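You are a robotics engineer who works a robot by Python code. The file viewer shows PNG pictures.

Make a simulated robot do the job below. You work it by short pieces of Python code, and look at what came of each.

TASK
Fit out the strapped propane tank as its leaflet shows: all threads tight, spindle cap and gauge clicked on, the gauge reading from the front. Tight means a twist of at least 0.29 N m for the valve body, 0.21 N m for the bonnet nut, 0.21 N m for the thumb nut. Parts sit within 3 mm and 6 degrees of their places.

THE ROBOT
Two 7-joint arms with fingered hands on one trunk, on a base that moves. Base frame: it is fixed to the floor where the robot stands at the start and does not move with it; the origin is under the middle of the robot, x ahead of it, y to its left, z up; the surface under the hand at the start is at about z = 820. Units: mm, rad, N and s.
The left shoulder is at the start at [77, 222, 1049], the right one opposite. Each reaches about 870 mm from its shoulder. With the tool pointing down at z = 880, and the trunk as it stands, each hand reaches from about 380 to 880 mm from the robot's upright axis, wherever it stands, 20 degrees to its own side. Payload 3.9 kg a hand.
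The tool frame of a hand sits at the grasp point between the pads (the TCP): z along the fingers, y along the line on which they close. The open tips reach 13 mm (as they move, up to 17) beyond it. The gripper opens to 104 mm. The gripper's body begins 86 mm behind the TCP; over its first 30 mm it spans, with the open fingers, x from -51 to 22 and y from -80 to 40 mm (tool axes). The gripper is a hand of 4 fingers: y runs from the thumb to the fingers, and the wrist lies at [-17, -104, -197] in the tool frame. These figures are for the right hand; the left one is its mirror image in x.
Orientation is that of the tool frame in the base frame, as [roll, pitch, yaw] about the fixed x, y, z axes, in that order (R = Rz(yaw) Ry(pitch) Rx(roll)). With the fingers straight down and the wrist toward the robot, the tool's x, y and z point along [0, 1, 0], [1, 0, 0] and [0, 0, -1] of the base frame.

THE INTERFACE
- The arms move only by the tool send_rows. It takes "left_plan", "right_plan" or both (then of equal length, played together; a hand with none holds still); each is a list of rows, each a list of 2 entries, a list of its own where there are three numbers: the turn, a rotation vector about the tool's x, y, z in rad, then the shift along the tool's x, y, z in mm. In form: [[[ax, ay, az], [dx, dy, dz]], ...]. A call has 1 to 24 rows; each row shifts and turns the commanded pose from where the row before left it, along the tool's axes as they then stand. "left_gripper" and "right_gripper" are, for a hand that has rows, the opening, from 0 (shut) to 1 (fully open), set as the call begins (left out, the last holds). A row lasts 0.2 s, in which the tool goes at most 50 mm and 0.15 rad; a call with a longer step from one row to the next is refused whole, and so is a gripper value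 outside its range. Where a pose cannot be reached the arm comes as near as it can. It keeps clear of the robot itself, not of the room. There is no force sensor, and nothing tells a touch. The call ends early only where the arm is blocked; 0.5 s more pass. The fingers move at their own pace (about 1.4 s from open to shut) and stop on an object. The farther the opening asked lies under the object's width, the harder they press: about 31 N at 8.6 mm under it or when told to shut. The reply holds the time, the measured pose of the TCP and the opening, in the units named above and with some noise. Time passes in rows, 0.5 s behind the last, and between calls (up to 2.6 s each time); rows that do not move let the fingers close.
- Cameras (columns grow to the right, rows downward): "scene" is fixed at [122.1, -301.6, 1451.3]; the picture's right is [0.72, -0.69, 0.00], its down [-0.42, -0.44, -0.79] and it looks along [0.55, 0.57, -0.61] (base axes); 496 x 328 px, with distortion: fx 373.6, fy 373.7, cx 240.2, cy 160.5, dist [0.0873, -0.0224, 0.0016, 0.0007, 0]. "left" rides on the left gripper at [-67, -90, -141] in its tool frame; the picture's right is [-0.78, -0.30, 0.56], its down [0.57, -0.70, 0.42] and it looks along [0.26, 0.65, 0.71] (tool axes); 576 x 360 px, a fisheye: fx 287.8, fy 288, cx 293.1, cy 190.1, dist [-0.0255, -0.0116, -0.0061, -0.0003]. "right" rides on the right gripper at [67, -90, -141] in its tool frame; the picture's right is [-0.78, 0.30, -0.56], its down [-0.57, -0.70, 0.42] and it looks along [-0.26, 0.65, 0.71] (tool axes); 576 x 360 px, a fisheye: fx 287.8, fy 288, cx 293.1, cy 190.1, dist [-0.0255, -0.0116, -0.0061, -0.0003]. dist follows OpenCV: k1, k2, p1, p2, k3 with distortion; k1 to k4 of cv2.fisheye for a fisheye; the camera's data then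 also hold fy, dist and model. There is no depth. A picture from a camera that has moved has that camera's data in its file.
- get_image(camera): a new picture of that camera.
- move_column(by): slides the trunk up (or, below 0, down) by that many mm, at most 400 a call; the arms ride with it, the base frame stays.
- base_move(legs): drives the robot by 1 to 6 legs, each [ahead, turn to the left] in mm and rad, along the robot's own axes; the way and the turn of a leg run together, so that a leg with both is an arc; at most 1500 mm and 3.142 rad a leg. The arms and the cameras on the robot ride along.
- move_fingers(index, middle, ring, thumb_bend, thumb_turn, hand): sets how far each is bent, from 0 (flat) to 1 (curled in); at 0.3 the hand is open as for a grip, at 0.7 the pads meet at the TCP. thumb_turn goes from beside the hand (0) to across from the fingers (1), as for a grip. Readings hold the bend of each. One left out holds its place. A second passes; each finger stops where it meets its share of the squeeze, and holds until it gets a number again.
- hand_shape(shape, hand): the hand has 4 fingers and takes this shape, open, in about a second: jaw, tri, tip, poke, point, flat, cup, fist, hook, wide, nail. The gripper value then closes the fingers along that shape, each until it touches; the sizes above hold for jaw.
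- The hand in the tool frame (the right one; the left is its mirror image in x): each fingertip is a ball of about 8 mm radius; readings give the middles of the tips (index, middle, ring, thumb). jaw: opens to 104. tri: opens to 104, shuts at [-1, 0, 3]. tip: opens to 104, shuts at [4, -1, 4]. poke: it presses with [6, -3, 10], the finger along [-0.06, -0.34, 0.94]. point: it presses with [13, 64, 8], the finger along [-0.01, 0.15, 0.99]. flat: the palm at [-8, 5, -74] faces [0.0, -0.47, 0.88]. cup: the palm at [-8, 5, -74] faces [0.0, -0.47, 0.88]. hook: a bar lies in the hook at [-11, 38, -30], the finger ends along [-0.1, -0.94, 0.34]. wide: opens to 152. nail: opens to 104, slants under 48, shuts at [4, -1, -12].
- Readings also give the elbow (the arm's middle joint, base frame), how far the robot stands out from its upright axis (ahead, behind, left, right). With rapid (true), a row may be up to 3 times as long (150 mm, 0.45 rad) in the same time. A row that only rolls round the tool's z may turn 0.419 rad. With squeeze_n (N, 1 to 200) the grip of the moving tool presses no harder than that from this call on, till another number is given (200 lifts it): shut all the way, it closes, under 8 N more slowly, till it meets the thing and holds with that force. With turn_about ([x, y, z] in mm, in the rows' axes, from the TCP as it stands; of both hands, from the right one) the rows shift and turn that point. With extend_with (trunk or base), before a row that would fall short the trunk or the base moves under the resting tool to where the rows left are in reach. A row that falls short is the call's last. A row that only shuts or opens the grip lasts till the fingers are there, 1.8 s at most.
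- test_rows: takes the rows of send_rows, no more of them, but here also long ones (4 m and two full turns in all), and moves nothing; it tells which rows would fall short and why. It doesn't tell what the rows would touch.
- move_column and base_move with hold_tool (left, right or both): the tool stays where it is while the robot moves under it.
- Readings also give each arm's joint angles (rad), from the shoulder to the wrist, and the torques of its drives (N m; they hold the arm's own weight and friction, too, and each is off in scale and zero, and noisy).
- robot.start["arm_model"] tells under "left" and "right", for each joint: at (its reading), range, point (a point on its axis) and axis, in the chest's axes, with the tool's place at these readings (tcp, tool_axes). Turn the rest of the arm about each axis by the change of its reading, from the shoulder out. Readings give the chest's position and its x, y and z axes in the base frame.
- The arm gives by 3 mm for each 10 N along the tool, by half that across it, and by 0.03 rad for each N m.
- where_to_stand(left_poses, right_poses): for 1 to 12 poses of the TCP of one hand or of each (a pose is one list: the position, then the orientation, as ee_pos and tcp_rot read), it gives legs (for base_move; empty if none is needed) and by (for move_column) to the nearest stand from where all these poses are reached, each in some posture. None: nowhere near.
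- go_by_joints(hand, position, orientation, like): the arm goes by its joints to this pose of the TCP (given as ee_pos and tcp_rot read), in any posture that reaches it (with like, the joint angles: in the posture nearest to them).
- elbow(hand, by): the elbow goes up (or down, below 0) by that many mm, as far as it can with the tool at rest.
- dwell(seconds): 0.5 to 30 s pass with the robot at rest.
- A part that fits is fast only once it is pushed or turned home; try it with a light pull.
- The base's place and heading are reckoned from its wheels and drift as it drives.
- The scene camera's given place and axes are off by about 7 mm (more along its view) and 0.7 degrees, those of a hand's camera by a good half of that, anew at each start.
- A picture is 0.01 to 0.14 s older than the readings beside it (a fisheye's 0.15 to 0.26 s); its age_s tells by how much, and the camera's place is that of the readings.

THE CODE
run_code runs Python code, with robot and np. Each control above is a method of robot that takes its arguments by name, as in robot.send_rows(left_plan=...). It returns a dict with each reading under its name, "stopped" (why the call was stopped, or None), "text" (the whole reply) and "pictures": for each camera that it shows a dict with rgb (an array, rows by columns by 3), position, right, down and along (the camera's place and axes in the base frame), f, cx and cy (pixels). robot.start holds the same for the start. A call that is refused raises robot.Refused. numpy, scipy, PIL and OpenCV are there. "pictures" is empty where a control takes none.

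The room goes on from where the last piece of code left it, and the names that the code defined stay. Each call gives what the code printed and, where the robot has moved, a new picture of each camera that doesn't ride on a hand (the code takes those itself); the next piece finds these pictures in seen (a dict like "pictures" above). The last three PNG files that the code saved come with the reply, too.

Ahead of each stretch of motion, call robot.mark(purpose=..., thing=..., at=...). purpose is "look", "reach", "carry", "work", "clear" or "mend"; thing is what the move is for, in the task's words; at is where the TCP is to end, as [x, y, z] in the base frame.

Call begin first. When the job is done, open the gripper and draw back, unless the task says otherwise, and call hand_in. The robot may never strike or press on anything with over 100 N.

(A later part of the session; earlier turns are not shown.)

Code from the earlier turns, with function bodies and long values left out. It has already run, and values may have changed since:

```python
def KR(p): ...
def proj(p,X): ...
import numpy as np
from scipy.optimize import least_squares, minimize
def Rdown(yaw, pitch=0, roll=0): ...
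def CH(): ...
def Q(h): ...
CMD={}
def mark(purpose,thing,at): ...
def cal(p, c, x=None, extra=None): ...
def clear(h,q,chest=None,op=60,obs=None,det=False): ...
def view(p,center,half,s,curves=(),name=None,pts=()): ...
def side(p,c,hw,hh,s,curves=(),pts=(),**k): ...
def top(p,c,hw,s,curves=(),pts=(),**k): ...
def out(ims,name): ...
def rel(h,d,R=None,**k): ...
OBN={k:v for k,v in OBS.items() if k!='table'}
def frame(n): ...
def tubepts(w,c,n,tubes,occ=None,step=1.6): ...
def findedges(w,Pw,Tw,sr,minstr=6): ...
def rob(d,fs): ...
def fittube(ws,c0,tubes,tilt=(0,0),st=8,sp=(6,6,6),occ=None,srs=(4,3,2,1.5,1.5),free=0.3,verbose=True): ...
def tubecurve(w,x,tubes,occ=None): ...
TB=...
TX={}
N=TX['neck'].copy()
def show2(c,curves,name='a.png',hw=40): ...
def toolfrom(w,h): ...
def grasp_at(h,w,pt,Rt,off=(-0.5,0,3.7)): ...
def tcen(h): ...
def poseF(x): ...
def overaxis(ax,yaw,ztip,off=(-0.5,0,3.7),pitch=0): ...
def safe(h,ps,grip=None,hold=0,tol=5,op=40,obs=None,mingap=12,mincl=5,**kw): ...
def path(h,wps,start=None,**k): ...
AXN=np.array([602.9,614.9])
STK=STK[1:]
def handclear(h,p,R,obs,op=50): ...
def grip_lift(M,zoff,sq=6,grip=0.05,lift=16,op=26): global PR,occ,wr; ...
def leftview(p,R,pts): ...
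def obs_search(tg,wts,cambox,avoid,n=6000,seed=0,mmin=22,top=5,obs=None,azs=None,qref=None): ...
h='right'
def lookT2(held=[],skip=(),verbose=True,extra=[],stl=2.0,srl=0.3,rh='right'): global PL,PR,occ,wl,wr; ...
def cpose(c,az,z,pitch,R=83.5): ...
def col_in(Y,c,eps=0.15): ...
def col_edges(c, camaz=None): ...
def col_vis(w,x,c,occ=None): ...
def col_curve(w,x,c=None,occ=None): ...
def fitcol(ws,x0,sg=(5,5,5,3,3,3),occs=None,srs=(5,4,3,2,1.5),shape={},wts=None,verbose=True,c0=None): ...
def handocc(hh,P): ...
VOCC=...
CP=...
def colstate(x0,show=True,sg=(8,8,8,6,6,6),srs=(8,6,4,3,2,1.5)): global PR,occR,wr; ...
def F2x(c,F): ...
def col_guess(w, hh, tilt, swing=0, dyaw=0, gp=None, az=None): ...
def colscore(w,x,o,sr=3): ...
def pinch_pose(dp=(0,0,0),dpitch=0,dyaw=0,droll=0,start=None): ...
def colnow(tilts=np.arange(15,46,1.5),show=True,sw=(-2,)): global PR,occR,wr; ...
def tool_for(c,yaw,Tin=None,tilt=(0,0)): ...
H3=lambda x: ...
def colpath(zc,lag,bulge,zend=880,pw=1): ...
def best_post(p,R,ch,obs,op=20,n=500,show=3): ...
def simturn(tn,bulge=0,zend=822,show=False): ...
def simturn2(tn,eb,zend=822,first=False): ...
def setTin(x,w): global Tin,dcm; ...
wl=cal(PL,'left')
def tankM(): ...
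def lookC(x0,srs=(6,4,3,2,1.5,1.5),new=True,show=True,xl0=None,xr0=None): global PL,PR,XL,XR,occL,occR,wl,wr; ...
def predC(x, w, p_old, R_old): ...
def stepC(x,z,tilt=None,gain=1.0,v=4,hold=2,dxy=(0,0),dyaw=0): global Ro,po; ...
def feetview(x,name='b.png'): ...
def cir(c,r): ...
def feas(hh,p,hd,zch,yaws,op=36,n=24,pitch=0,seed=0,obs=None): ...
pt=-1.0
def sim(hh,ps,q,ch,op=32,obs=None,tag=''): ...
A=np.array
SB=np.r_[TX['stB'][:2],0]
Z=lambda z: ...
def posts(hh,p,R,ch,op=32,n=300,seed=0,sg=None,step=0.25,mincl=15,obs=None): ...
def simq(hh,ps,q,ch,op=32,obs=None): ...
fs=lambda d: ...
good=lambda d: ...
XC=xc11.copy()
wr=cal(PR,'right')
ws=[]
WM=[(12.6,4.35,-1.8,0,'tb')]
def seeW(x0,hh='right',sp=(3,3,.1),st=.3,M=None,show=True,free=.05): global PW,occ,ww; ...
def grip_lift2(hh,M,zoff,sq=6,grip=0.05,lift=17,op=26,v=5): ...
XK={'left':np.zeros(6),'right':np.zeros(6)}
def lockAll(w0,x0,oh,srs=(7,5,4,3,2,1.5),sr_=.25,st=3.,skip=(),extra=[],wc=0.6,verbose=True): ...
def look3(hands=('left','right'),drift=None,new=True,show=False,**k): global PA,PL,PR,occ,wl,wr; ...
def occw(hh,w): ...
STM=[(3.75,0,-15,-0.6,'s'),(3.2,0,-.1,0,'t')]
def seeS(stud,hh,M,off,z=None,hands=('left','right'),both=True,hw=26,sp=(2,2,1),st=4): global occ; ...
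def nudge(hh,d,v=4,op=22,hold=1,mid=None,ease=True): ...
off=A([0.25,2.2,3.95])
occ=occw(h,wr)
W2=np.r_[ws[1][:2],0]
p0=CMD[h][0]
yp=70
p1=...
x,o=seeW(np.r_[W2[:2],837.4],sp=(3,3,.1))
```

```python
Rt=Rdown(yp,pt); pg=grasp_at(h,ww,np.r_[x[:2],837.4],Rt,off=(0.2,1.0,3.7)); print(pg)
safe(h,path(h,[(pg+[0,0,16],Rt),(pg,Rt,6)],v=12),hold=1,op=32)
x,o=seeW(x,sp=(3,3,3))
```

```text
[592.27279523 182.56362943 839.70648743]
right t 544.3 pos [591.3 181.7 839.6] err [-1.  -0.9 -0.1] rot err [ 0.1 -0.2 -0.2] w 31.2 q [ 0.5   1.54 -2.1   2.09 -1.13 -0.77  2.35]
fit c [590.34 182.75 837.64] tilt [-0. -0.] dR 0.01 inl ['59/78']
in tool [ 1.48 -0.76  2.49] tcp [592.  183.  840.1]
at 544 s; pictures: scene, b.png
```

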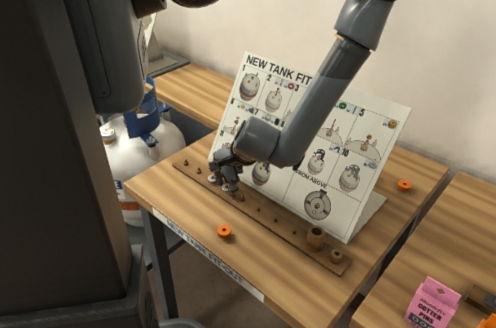

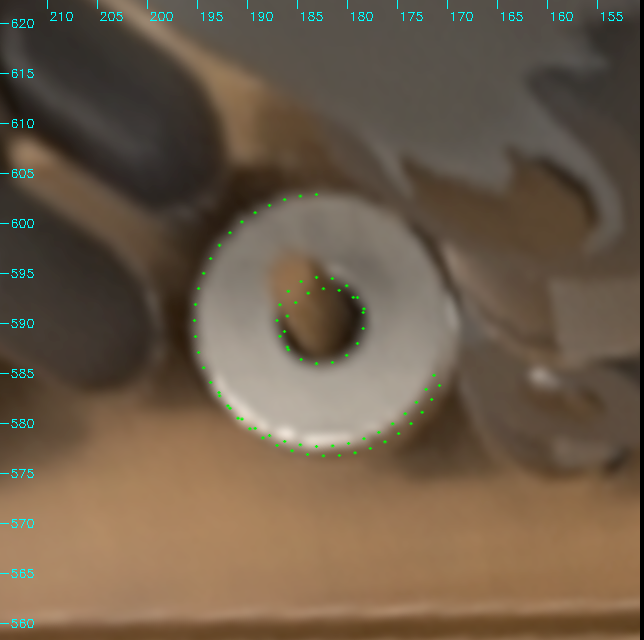

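```python
mark('carry','washer',SB+Z(838))
x,off=grip_lift2(h,WM,3.0)
```

```text
(array([ 0. , -0.3]), 18.1, array([4.7, 4.2, 4.2]))
right t 546.4 pos [591.4 181.5 857.5] err [-0.9 -1.1  0.8] rot err [-0.  -0.1 -0.1] w 13.2 q [ 0.5   1.6  -2.1   2.15 -1.13 -0.75  2.33]
(array([1.9, 0.6]), 17.8, array([4. , 4.2, 2.8]))
fit c [589.85 184.52 854.08] tilt [-0.9  0. ] dR 0.00 inl ['42/60']
in tool [2.51 0.81 2.62] tcp [591.9 182.9 856.7]
at 546 s; pictures: scene, b.png
```

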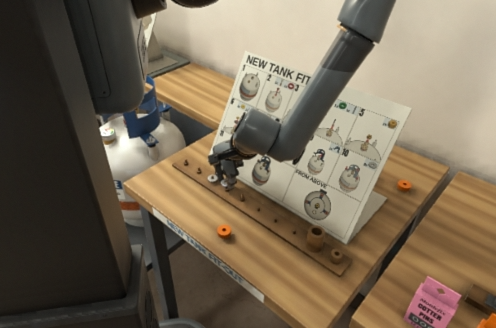

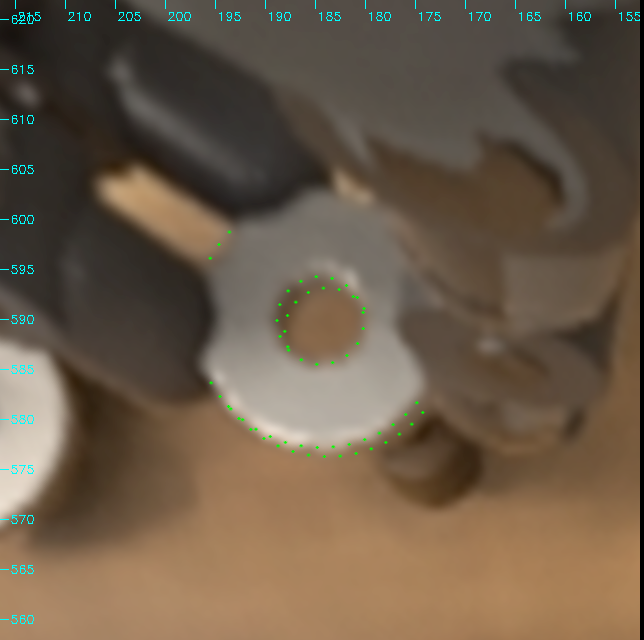

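```python
yE=93; p0=CMD[h][0]; DR=A([-2.5,4.5,-1.5])
ps=path(h,[(np.r_[p0[0]-2,p0[1]+15,876],None),(A([584,280,886.]),Rdown(yp,pt)),(A([602,390,890.]),Rdown(yp,pt)),(A([702,480,900.]),Rdown((yp+yE)/2,pt)),(A([748,570,892.]),Rdown(yE,pt)),overaxis(SB-DR,yE,882,off,pt),overaxis(SB-DR,yE,864,off,pt)+(10,)],v=40,rad=1.2)
print(fs(simq(h,ps,Q(h),CH(),op=22)))
safe(h,ps,hold=1,op=22)
look3(hands=('right',),drift={'right':DR},show=False); out([view(wr,(190,180),180,3,[PA['right']])],'c.png')
x=seeS('stB',h,WM,off,hands=('right',),hw=32)
```

```text
n 16 e 0.000 lim 0.23 cl 13 dq 0.16 q4 1.27 q6 0.01 [ 1.27  0.73 -2.12  1.27  0.31 -0.01  1.46]
right t 550.2 pos [736.1 614.6 868.1] err [0.5 0.1 1.5] rot err [ 0.   0.1 -0.3] w 14.7 q [ 1.27  0.74 -2.11  1.28  0.32 -0.02  1.45]
lock [ 0.02 -0.09 -0.61 -2.49 -2.58  3.05] inl 509/868 world shift [-2.7  2.9 -2.5]
lock [ 0.02 -0.09 -0.61 -2.49 -2.58  3.05] inl 507/868 world shift [-2.7  2.9 -2.5]
fit c [730.56 618.97 861.83] tilt [-0.4  0.5] dR 0.00 inl ['37/58']
in tool [2.65 0.87 2.75] to stud [ 0.01 -0.63 19.83]
at 550 s; pictures: scene, c.png, a.png
```

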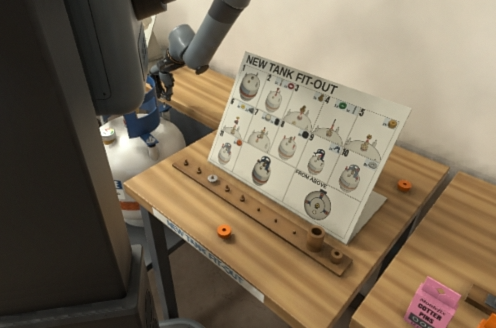

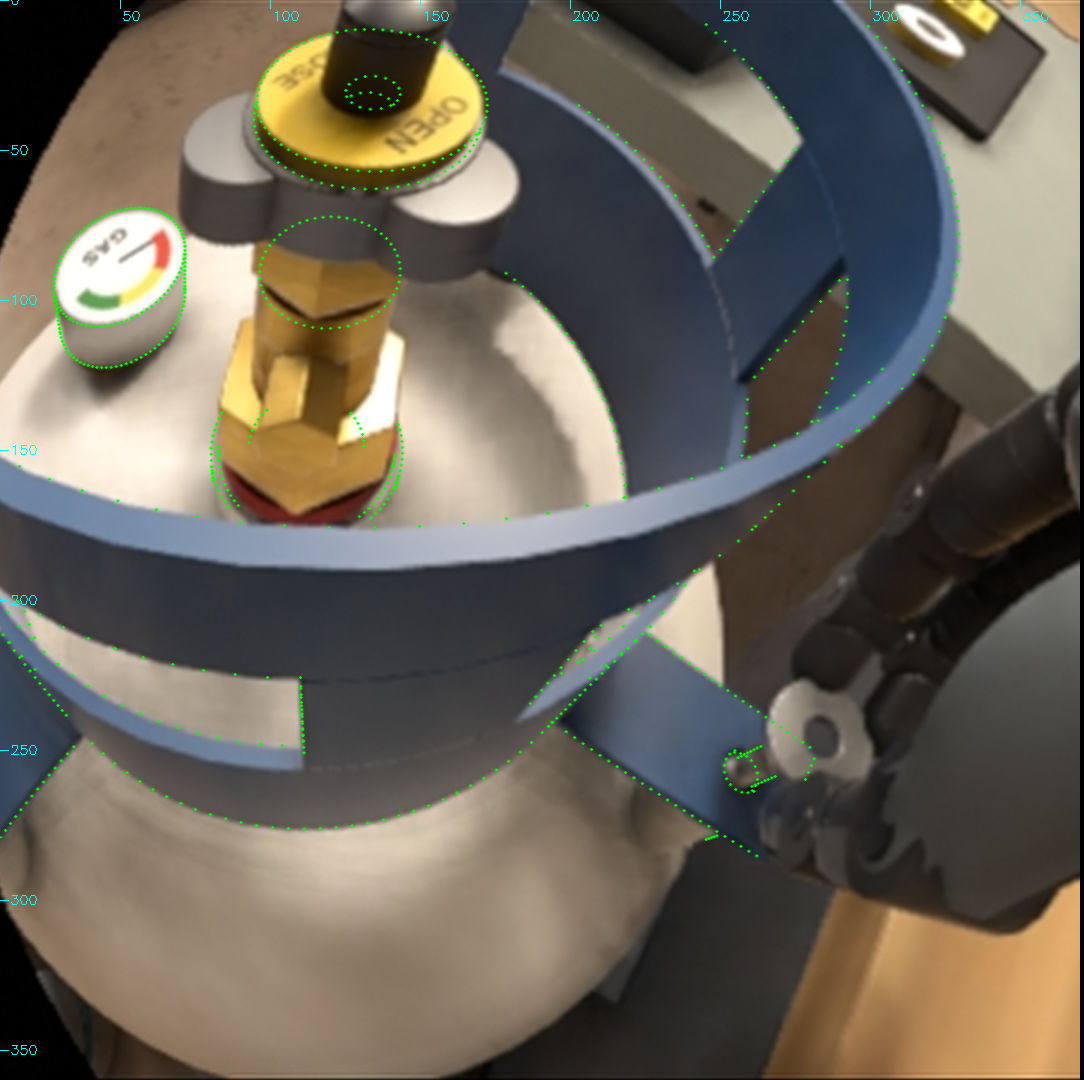

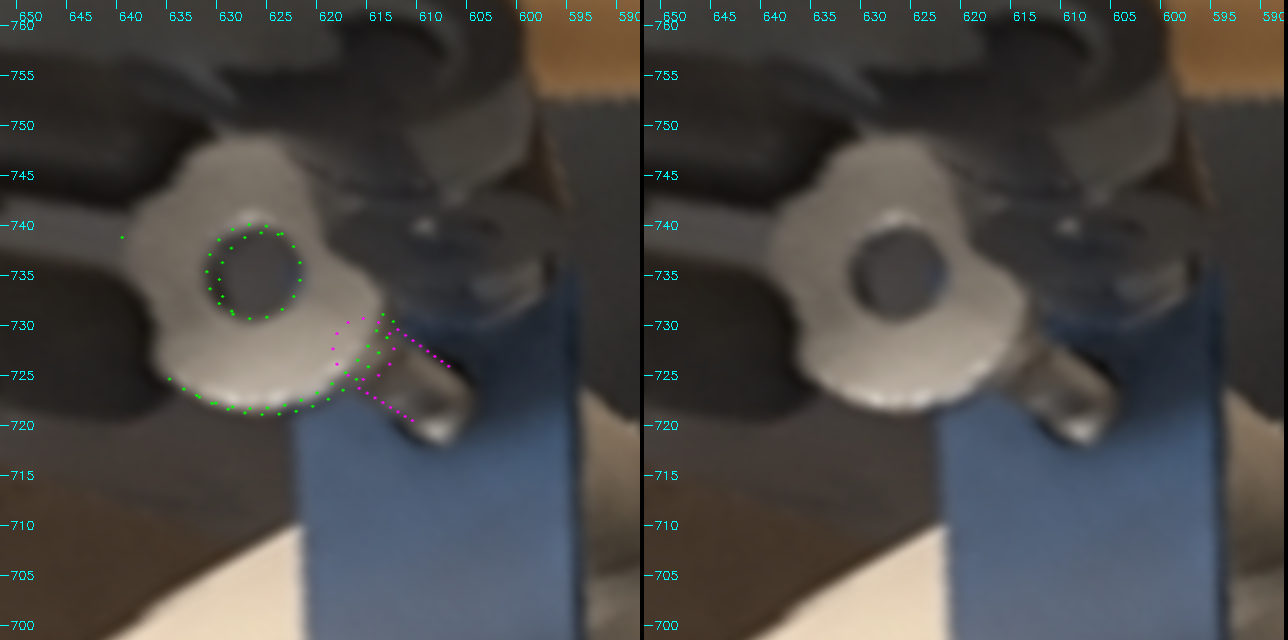

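```python
off=A([2.6,0.85,2.7])
nudge(h,[0,0.6,-14.5],v=5)
x=seeS('stB',h,WM,off,hands=('right',),sp=(1,1,.5))
```

```text
right t 551.3 pos [737.  614.1 853.1] err [ 1.4 -1.   1. ] rot err [ 0.   0.1 -0.3] w 14.8 q [ 1.23  0.72 -2.09  1.23  0.31 -0.01  1.44]
lock [ 0.57 -0.55  0.12 -2.36 -1.01  5.44] inl 246/707 world shift [-1.1  3.4 -4.8]
fit c [730.1  619.68 843.37] tilt [0.  1.1] dR -0.00 inl ['35/57']
in tool [2.58 1.06 2.71] to stud [-0.45  0.08  1.37]
at 551 s; pictures: scene, a.png
```

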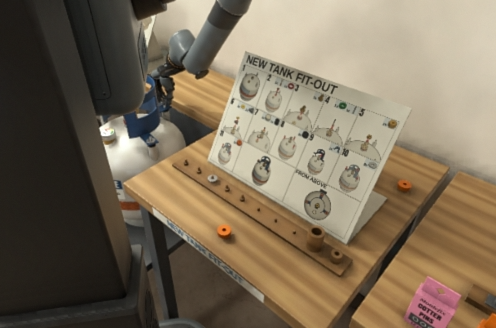

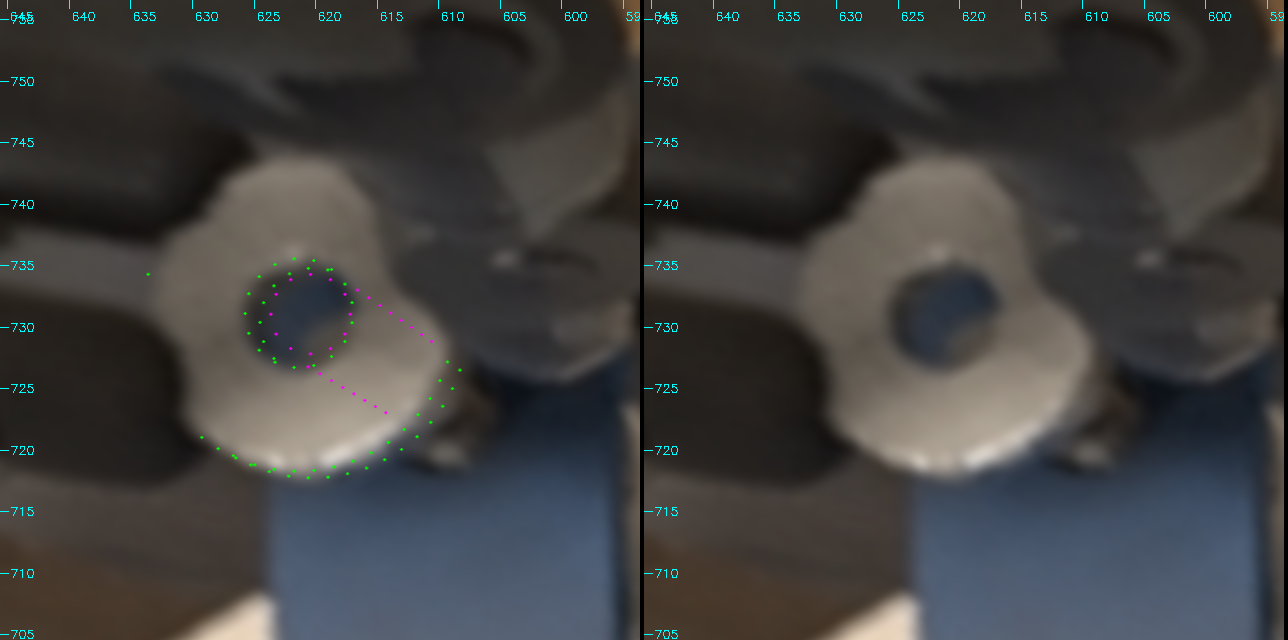

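```python
import time
def lockAll(w0,x0,oh,srs=(7,5,4,3,2,1.5),sr_=.25,st=3.,skip=(),extra=[],wc=0.6,verbose=True,starts=7):
    oa=(np.vstack([oh[0],VOCC[0]]),np.r_[oh[1],VOCC[1]]); z=np.array([0,0,1.]); Fz=frame(z); F=poseF(XC); x0=np.array(x0,float); pr=np.r_[0,0,0,x0[3:]]
    def pts(x):
        w=cal(w0,'left',x); vis,caz=col_vis(w,XC,CP,oa); P,T,K=col_edges(CP,caz); P1,T1=XC[:3]+P[vis]@F.T,T[vis]@F.T
        PT=[(c,tubepts(w,c,z,tb,oh)) for c,tb in [(TX[n],TB[n]) for n in TB if n!='neck' and n not in skip]+[(N,STK),(np.r_[AXN,925.4],[(18.2,0,-3.2,0,'tbs')])]+extra]
        Pw=np.vstack([c+a[0]@Fz.T for c,a in PT]); Tw=np.vstack([a[1]@Fz.T for c,a in PT])
        Pc=(Pw-XC[:3])@F; d=(w['position']-XC[:3])@F-Pc; L=np.linalg.norm(d,axis=1); d/=L[:,None]; ss=np.arange(0,260,1.)
        v=~(col_in(Pc[:,None]+d[:,None]*ss[:,None],CP,-0.7)&(ss<L[:,None])).any(1)
        Pa=np.vstack([P1,Pw[v]]); dist=np.linalg.norm(Pa-w['position'],axis=1)
        return Pa,np.vstack([T1,Tw[v]]),np.r_[np.full(len(P1),wc),np.ones(v.sum())]*np.minimum(1,(dist/140)**2)
    def run(x,Pa,Ta,W,srs):
        for sr in srs:
            u,nn,wt=findedges(cal(w0,'left',x),Pa,Ta,sr); wt=wt*W
            rs=lambda x:((proj(cal(w0,'left',x),Pa)-u)*nn).sum(1)
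            x=least_squares(lambda x:np.r_[(x-pr)/np.array([sr_]*3+[st]*3),rob(rs(x),sr/3)*wt],x,max_nfev=10).x
        r=rs(x); return x,((np.abs(r)<.6)*wt).sum(),int(((np.abs(r)<.6)&(wt>0)).sum())
    D=pts(x0); Rk=KR(w0)[1]; S=[np.zeros(3)]+[s*np.eye(3)[i]*2.5 for i in (2,0,1) for s in (1,-1)]
    c=[run(x0+np.r_[0,0,0,Rk@s],*D,(7,5,3,2)) for s in S[:starts]]; x=max(c,key=lambda a:a[1])[0]
    D=pts(x); x,sc,n=run(x,*D,(2,1.5,1.5)); w=cal(w0,'left',x)
    if verbose: print('lock',x.round(2),'inl %d/%d'%(n,len(D[0])),'world shift',(w['position']-w0['position']).round(1),[int(a[1]) for a in c])
    return w,x,D[0]
def seeS(stud,hh,M,off,z=None,hands=('left','right'),both=True,hw=26,sp=(2,2,1),st=4,new=True):
    global occ
    look3(hands=hands,new=new); w=wr if hh=='right' else wl; o_=wl if hh=='right' else wr
    occ=occw(hh,w); t,R_=toolfrom(w,hh)
    x=fittube([w],t+R_@off,M,st=st,sp=sp,occ=occ,free=.05); print('in tool',(R_.T@(x[:3]-t)).round(2),'to stud',(x[:3]-TX[stud]).round(2))
    c=np.r_[TX[stud][:2],(x[2]+842)/2-2]; cv=lambda w_:[tubecurve(w_,x,M,occ),tubecurve(w_,TX[stud],STM)]
    out(([side(o_,c,hw,hw,320/hw,cv(o_),tick=5)] if len(hands)>1 else [])+[top(w,c,hw,320/hw,cv(w),tick=5),top(w,c,hw,320/hw,[],tick=5)],'a.png'); return x
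XK['right']=A([0.02,-0.09,-0.61,-2.49,-2.58,3.05]); t0=time.time()
x=seeS('stB',h,WM,off,hands=('right',),sp=(1,1,.5),new=False); print(time.time()-t0); out([view(wr,(190,180),180,3,[PA['right']])],'c.png')
```

```text
lock [ 0.17 -0.14 -0.4  -0.92 -3.78  2.44] inl 341/726 world shift [-2.4  3.8 -0.7] [194, 190, 191, 175, 190, 194, 189]
fit c [730.62 619.63 847.94] tilt [-0.   1.2] dR -0.00 inl ['38/57']
in tool [2.61 1.01 2.72] to stud [0.07 0.03 5.94]
2.1678664684295654
at 551 s; pictures: a.png, c.png
```

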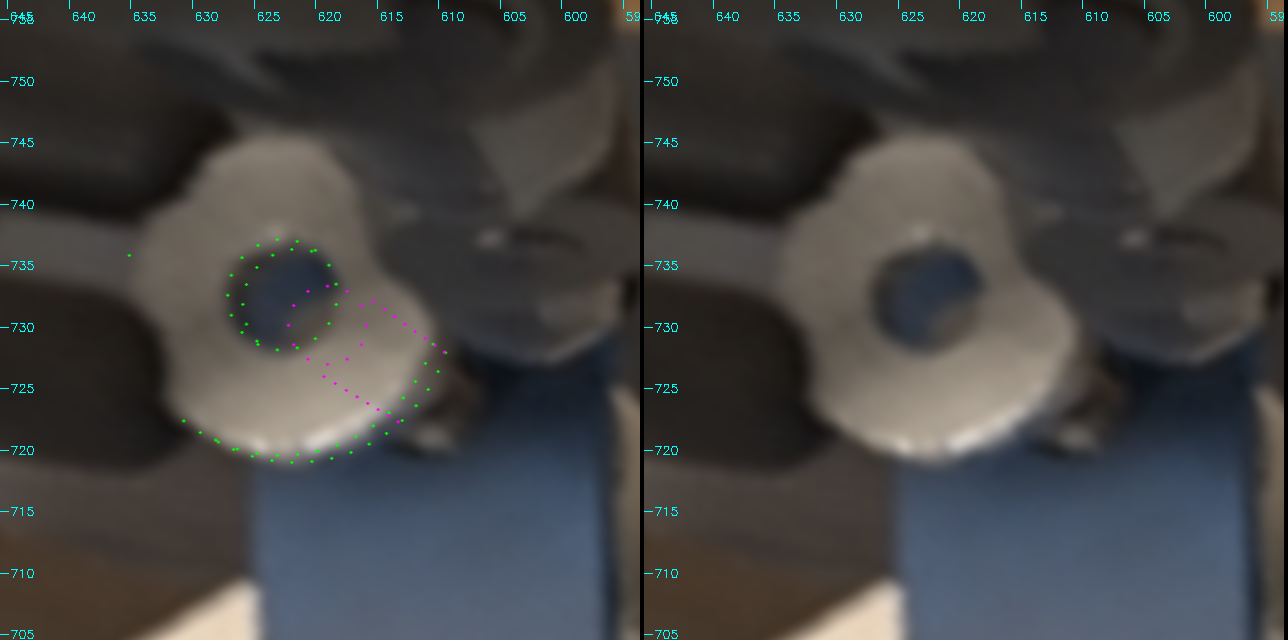

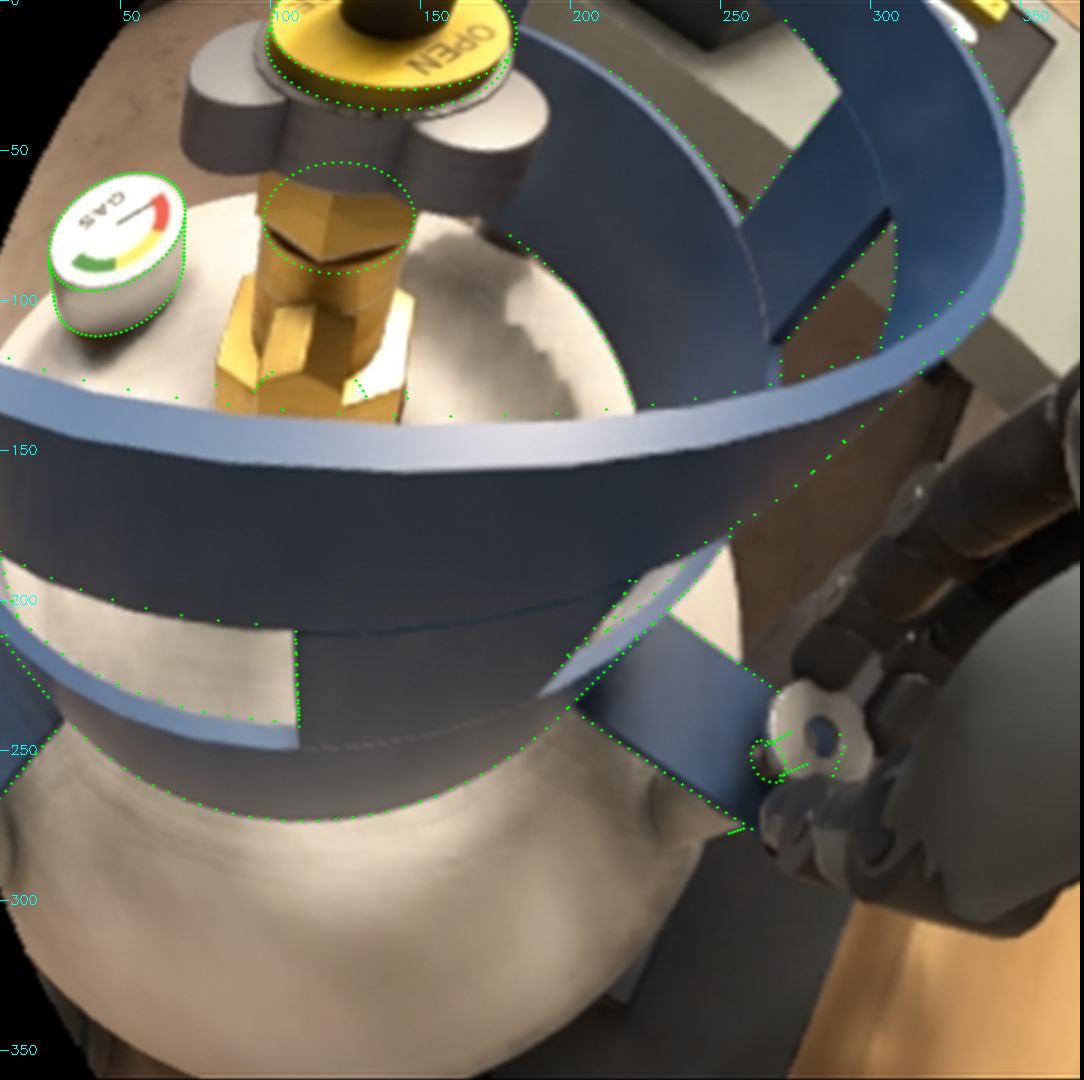

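```python
nudge(h,[-0.2,0,-4.0],v=2.5)
x=seeS('stB',h,WM,off,hands=('right',),sp=(1,1,.5),hw=20)
```

```text
right t 552.0 pos [735.5 614.5 846.7] err [ 0.1 -0.6 -1.4] rot err [ 0.   0.1 -0.3] w 14.8 q [ 1.22  0.71 -2.08  1.22  0.31 -0.01  1.43]
lock [ 0.23 -0.07 -0.38 -0.47 -3.91  3.43] inl 312/682 world shift [-1.9  4.7 -1.1] [186, 187, 186, 187, 185, 187, 171]
fit c [730.06 619.1  843.6 ] tilt [1.2 1.9] dR -0.00 inl ['38/57']
in tool [2.7  0.84 2.74] to stud [-0.49 -0.5   1.6 ]
at 552 s; pictures: scene, a.png
```

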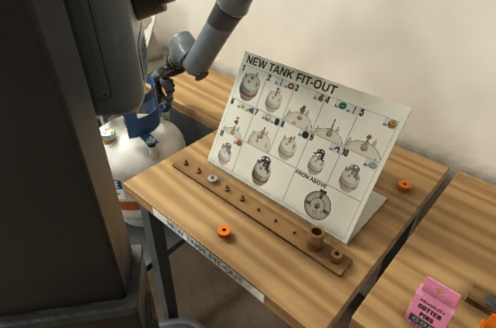

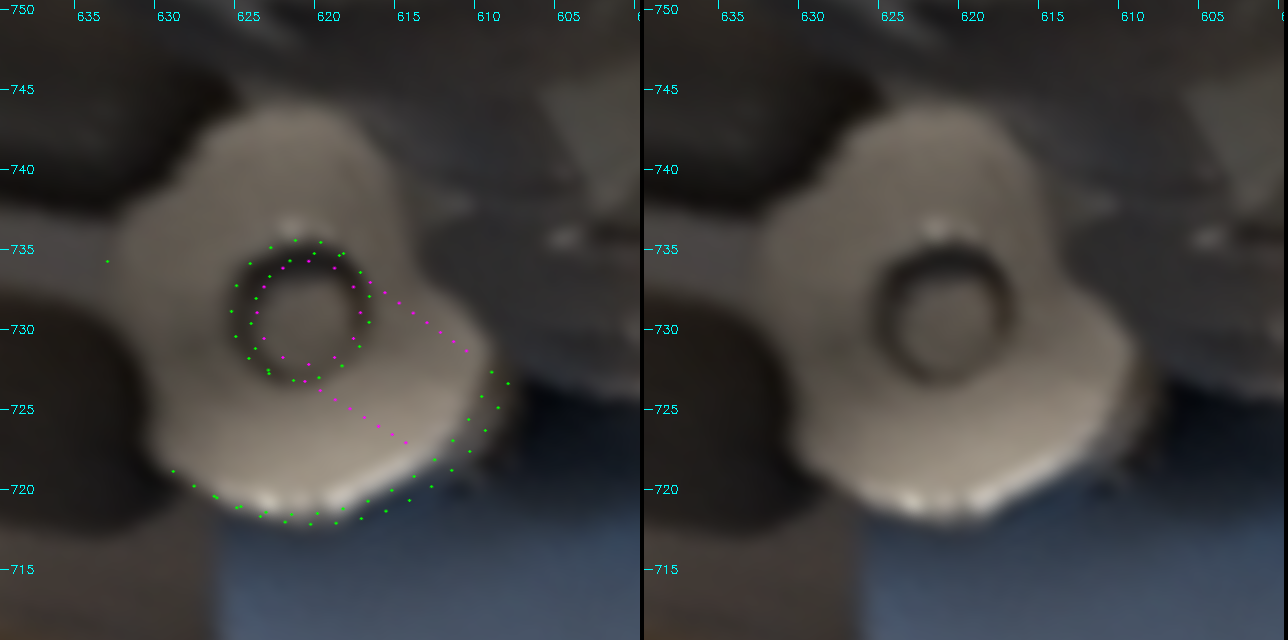

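```python
nudge(h,[0,0.5,-11],v=3,mid=-1.5,ease=False); print(tcen(h))
x=seeS('stB',h,WM,off,hands=('right',),sp=(1,1,1),hw=24)
```

```text
right t 553.5 pos [735.3 615.8 840.2] err [-0.1  0.2  3.1] rot err [ 0.5 -0.1 -0.4] w 13.0 q [ 1.18  0.69 -2.06  1.18  0.31 -0.    1.42]
(array([2.1, 0.4]), 17.4, array([4. , 2.8, 2.9]))
lock [-0.01 -0.12 -0.36 -2.59 -3.42  2.18] inl 296/585 world shift [-3.5  2.9 -1.6] [140, 129, 140, 101, 141, 149, 139]
fit c [730.23 620.57 835.61] tilt [-2.  -1.2] dR -0.00 inl ['31/57']
in tool [2.31 0.89 2.6 ] to stud [-0.32  0.97 -6.39]
at 553 s; pictures: scene, a.png
```

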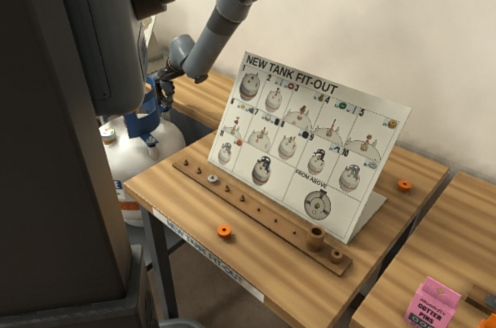

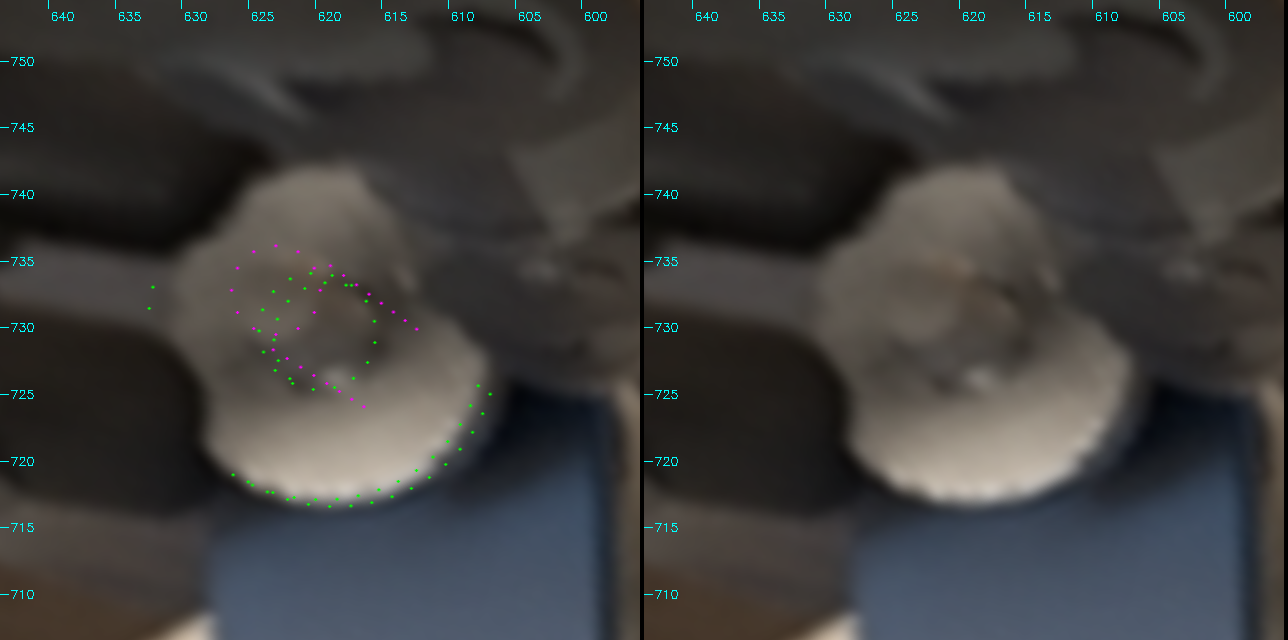

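```python
mark('clear','washer',CMD[h][0]+[0,0,35])
rel(h,[0,0,2.0],grip=0.30,verbose=True); print(tcen(h))
look3(hands=('right',)); occ=occw(h,wr)
x=fittube([wr],np.r_[TX['stB'][:2],828.4],WM,st=3,sp=(.5,.5,3),occ=occ,free=.05)
c=np.r_[TX['stB'][:2],829]; out([top(wr,c,28,11,[tubecurve(wr,x,WM,occ),tubecurve(wr,TX['stB'],STM)],tick=5),top(wr,c,28,11,[],tick=5,gain=.7)],'a.png')
```

```text
right t 554.2 pos [735.8 615.1 840.2] err [ 0.4 -0.5  1.1] rot err [ 0.3 -0.  -0.4] w 15.5 q [ 1.18  0.7  -2.06  1.19  0.31 -0.    1.42]
(array([ 2.9, -0.8]), 19.7, array([3.6, 2. , 4. ]))
lock [-0.09  0.2  -0.   -3.29 -2.89  2.43] inl 245/562 world shift [-3.7  2.4 -2.4] [131, 125, 133, 131, 128, 131, 134]
fit c [730.82 619.48 830.91] tilt [-0.1 -0.4] dR 0.01 inl ['34/63']
at 554 s; pictures: scene, a.png
```

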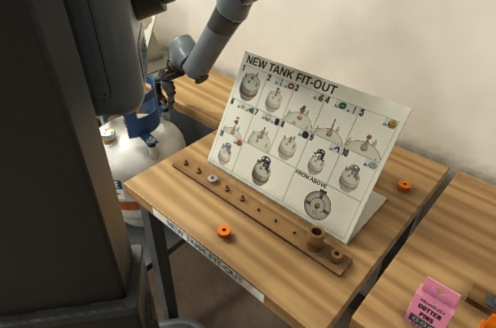

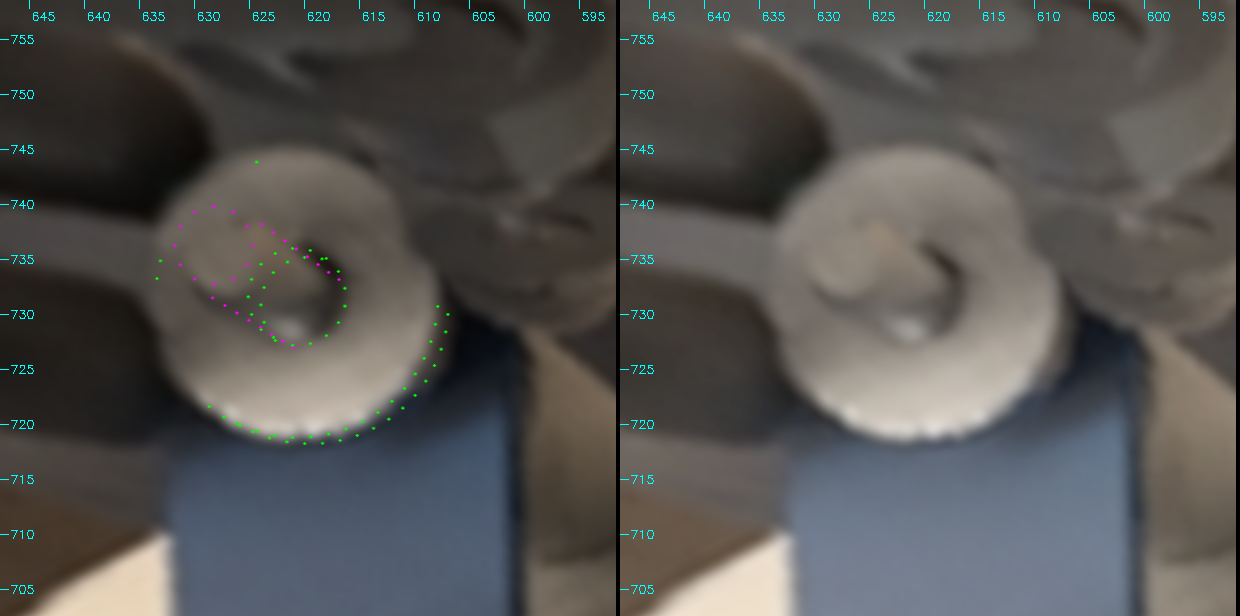

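```python
look3(hands=('right',)); occ=occw(h,wr)
x=fittube([wr],np.r_[TX['stB'][:2],828.4],WM,st=3,sp=(.5,.5,3),occ=None,free=.05)
c=np.r_[TX['stB'][:2],829]; out([top(wr,c,32,10,[tubecurve(wr,x,WM),tubecurve(wr,TX['stB'],STM)],tick=5),top(wr,c,32,10,[],tick=5,gain=.7)],'a.png')
```

```text
lock [-0.02 -0.01 -0.23 -2.4  -3.29  3.12] inl 309/573 world shift [-3.1  3.5 -2.2] [125, 118, 129, 125, 124, 133, 130]
fit c [730.53 619.76 832.67] tilt [-1.6 -1.6] dR 0.01 inl ['62/99']
at 554 s; pictures: a.png
```

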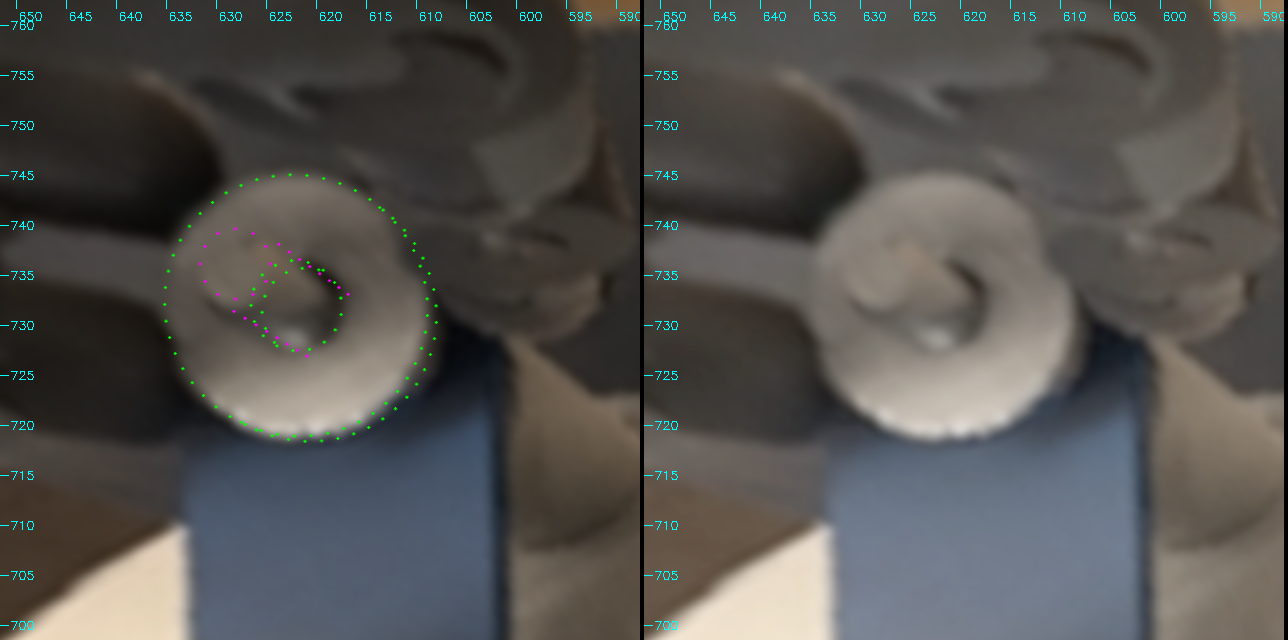

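```python
rel(h,[0,0,0],grip=0.31,verbose=True); print(tcen(h))
look3(hands=('right',)); occ=occw(h,wr)
x=fittube([wr],np.r_[TX['stB'][:2],828.4],WM,st=3,sp=(.5,.5,3),occ=None,free=.05)
c=np.r_[TX['stB'][:2],829]; out([top(wr,c,32,10,[tubecurve(wr,x,WM),tubecurve(wr,TX['stB'],STM)],tick=5),top(wr,c,32,10,[],tick=5,gain=.7)],'a.png')
```

```text
right t 555.0 pos [735.9 614.1 838.4] err [ 0.5 -1.5 -0.7] rot err [ 0.1  0.  -0.3] w 32.2 q [ 1.18  0.69 -2.07  1.18  0.31 -0.    1.42]
(array([-2.3,  0.5]), 25.6, array([3.1, 4.1, 3.1]))
lock [-0.05  0.23  0.04 -3.01 -1.94  3.01] inl 223/529 world shift [-2.7  2.2 -3.1] [126, 113, 127, 127, 120, 112, 126]
fit c [730.35 619.49 826.91] tilt [-0.3 -1.1] dR 0.02 inl ['63/99']
at 555 s; pictures: scene, a.png
```

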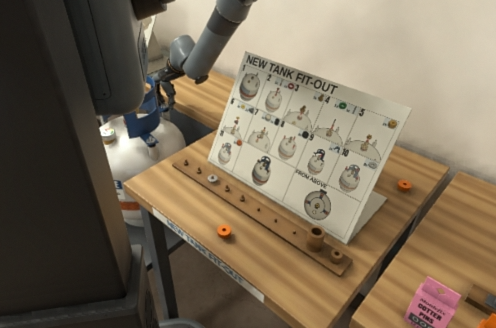

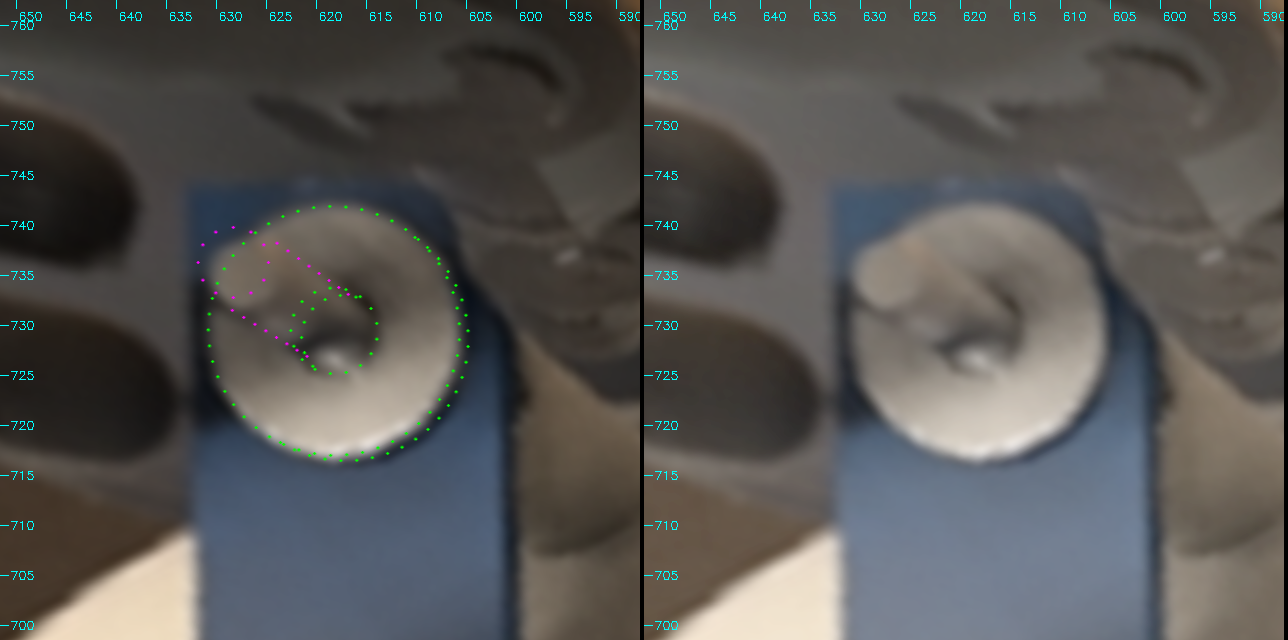

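```python
ch=CH(); p0=CMD[h][0]; N3=A([889.,-37,0]); N2=A([904.,-114,0]); SL=np.r_[TX['stL'][:2],0]; W1=np.r_[589.4,233,0]; N1=A([492.6,91.3,0])
OBN['mailer']=(A([950.,1130,960]),np.eye(3),A([130,200,150.]))
for yp in (70,90,105,120):
    p1=path(h,[(p0+[0,0,24],None,12),(p0+[22,-6,50],None),(A([830,540,950.]),Rdown(93,pt)),(A([925,400,1010.]),Rdown(93+(yp-93)*.4,pt)),(A([935,180,1010.]),Rdown(93+(yp-93)*.8,pt)),(A([915,0,960.]),Rdown(yp,pt)),(N3+Z(880),Rdown(yp,pt)),(N3+Z(836),Rdown(yp,pt))],v=45,rad=1.2)
    d=simq(h,p1,Q(h),ch,op=45); print(yp,fs(d),clear(h,d['q'],None,45,OBN,True))
print([(y,handclear('left',*overaxis(SL,y,832,(0,1,3.5),pt),OBN,op=30)) for y in range(-30,60,10)])
for yp in (-75,-45,-15,10):
    for q in posts('left',W1+Z(841),Rdown(yp,pt),ch,step=.4):
        p2=path('left',[(W1+Z(872),None),(A([560,320,885.]),Rdown(yp*.9,pt)),(A([460,450,895.]),Rdown(yp*.6,pt)),(A([440,620,895.]),Rdown(yp*.3+6,pt)),(A([490,750,890.]),Rdown(12,pt)),(SL+Z(880),Rdown(12,pt)),(SL+Z(837),Rdown(12,pt))],start=(W1+Z(841),Rdown(yp,pt)),v=45,rad=1.2)
        d=simq('left',p2,q,ch)
        if good(d): print(yp,q.round(2),fs(d))
```

```text
70 n 23 e 0.001 lim 0.03 cl -37 dq 0.24 q4 1.20 q6 0.00 [ 0.72  1.53 -2.51  1.34  1.3   0.94  0.29] {'leaf': (-37, 15), 'leafbase': (26, 32), 'gus1': (45, 20)}
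90 n 23 e 0.001 lim 0.03 cl -9 dq 0.20 q4 1.14 q6 0.00 [ 0.64  1.46 -2.5   1.14  1.05  1.09  0.27] {'leaf': (-9, 15), 'leafbase': (26, 20), 'gus1': (34, 20)}
105 n 23 e 0.001 lim 0.03 cl 3 dq 0.18 q4 0.99 q6 0.00 [ 0.6   1.4  -2.5   0.99  0.89  1.19  0.21] {'leaf': (4, 14), 'leafbase': (18, 20), 'gus1': (26, 20)}
120 n 23 e 0.001 lim 0.03 cl 12 dq 0.16 q4 0.85 q6 0.00 [ 0.57  1.35 -2.49  0.85  0.74  1.29  0.13] {'leaf': (19, 14), 'leafbase': (12, 20), 'wall': (74, 18), 'gus1': (20, 20)}
[(-30, (-2, 'collar', 2)), (-20, (3, 'collar', 2)), (-10, (9, 'collar', 3)), (0, (14, 'collar', 3)), (10, (19, 'collar', 3)), (20, (20, 'collar', 17)), (30, (16, 'collar', 17)), (40, (13, 'collar', 15)), (50, (6, 'collar', 20))]
-75 [ 1.37 -0.11 -1.98  1.46  1.66 -0.36 -0.53] n 18 e 0.001 lim 0.32 cl 20 dq 0.31 q4 1.26 q6 0.19 [ 1.    0.65 -1.67  1.26  0.87 -0.32  0.61]
-75 [ 0.87 -0.   -1.63  1.45  1.2  -0.81 -0.64] n 18 e 0.000 lim 0.37 cl 20 dq 0.16 q4 1.25 q6 0.54 [ 0.75  0.58 -1.21  1.25  0.86 -0.54  0.24]
-75 [ 0.49 -0.07 -1.34  1.42  0.9  -1.12 -0.85] n 18 e 0.000 lim 0.35 cl 20 dq 0.15 q4 1.20 q6 0.80 [ 0.5   0.33 -0.67  1.2   0.66 -0.8  -0.14]
-75 [ 1.45 -0.18 -2.26  1.21 -0.18  0.29  1.43] n 18 e 0.000 lim 0.25 cl 20 dq 0.16 q4 1.11 q6 0.00 [ 1.22  0.6  -2.11  1.11  0.13 -0.01  1.69]
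-75 [ 1.56 -0.23 -2.34  1.31  0.34  0.22  1.05] n 18 e 0.001 lim 0.21 cl 20 dq 0.18 q4 1.20 q6 0.03 [ 1.19  0.62 -2.04  1.2   0.53 -0.1   1.23]
-75 [ 1.27 -0.11 -2.05  1.1  -0.8   0.45  1.8 ] n 18 e 0.000 lim 0.32 cl 20 dq 0.15 q4 0.99 q6 0.02 [ 1.18  0.6  -2.04  0.99 -0.45  0.1   2.21]
-75 [ 1.03 -0.05 -1.76  1.06 -1.33  0.66  1.97] n 18 e 0.000 lim 0.20 cl 20 dq 0.17 q4 0.90 q6 0.20 [ 1.04  0.61 -1.71  0.9  -1.1   0.27  2.6 ]
-75 [ 0.4  -0.14 -1.03  1.09 -2.26  1.17  1.84] n 18 e 0.000 lim 0.28 cl 20 dq 0.16 q4 0.92 q6 0.80 [ 0.51  0.28 -0.34  0.92 -2.31  0.8   2.48]
-75 [ 0.58 -0.08 -1.23  1.07 -2.01  1.03  1.93] n 18 e 0.000 lim 0.26 cl 20 dq 0.16 q4 0.89 q6 0.66 [ 0.63  0.45 -0.71  0.89 -2.02  0.66  2.6 ]
-45 [ 1.41 -0.1  -2.22  1.49  0.16 -0.26  1.43] n 18 e 0.000 lim 0.33 cl 20 dq 0.15 q4 1.12 q6 0.01 [ 1.22  0.6  -2.11  1.12  0.17 -0.01  1.65]
-45 [ 1.55 -0.19 -2.32  1.37 -0.4  -0.14  2.18] n 18 e 0.000 lim 0.16 cl 20 dq 0.15 q4 0.97 q6 0.01 [ 1.16  0.6  -1.99  0.97 -0.58  0.13  2.31]
-45 [ 1.21  0.   -2.06  1.55  0.46 -0.41  0.87] n 18 e 0.000 lim 0.41 cl 20 dq 0.15 q4 1.21 q6 0.13 [ 1.17  0.62 -2.    1.21  0.62 -0.13  1.12]
-45 [ 0.37  0.03 -1.44  1.56  0.47 -0.94 -0.19] n 18 e 0.000 lim 0.34 cl 20 dq 0.15 q4 1.22 q6 0.72 [ 0.57  0.43 -0.86  1.22  0.74 -0.72 -0.01]
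-45 [ 0.63  0.08 -1.62  1.58  0.55 -0.8   0.07] n 18 e 0.000 lim 0.34 cl 20 dq 0.15 q4 1.25 q6 0.54 [ 0.75  0.58 -1.22  1.25  0.86 -0.54  0.25]
-45 [ 0.38  0.01 -1.16  1.34 -2.45  0.92  2.53] n 18 e 0.000 lim 0.29 cl 20 dq 0.15 q4 0.90 q6 0.70 [ 0.6   0.41 -0.62  0.9  -2.1   0.7   2.58]
-45 [ 0.66  0.06 -1.4   1.31 -2.26  0.76  2.76] n 18 e 0.000 lim 0.14 cl 20 dq 0.15 q4 0.88 q6 0.53 [ 0.77  0.55 -1.06  0.88 -1.75  0.53  2.68]
-15 [ 1.37 -0.13 -2.22  1.58  0.18 -0.71  1.83] n 18 e 0.000 lim 0.21 cl 20 dq 0.15 q4 1.04 q6 0.01 [ 1.2   0.6  -2.09  1.04 -0.23  0.06  2.04]
-15 [ 1.2  -0.06 -2.13  1.58  0.18 -0.76  1.61] n 18 e 0.000 lim 0.34 cl 20 dq 0.14 q4 1.10 q6 0.01 [ 1.22  0.6  -2.12  1.1   0.06  0.01  1.77]
-15 [ 0.4   0.06 -1.61  1.56  0.01 -0.94  0.67] n 18 e 0.000 lim 0.33 cl 20 dq 0.15 q4 1.25 q6 0.50 [ 0.8   0.61 -1.31  1.25  0.87 -0.5   0.31]
-15 [ 0.61  0.07 -1.75  1.57  0.07 -0.91  0.9 ] n 18 e 0.000 lim 0.34 cl 20 dq 0.14 q4 1.26 q6 0.32 [ 1.    0.65 -1.66  1.26  0.87 -0.32  0.61]
at 555 s; pictures: none, as the robot has not moved
```

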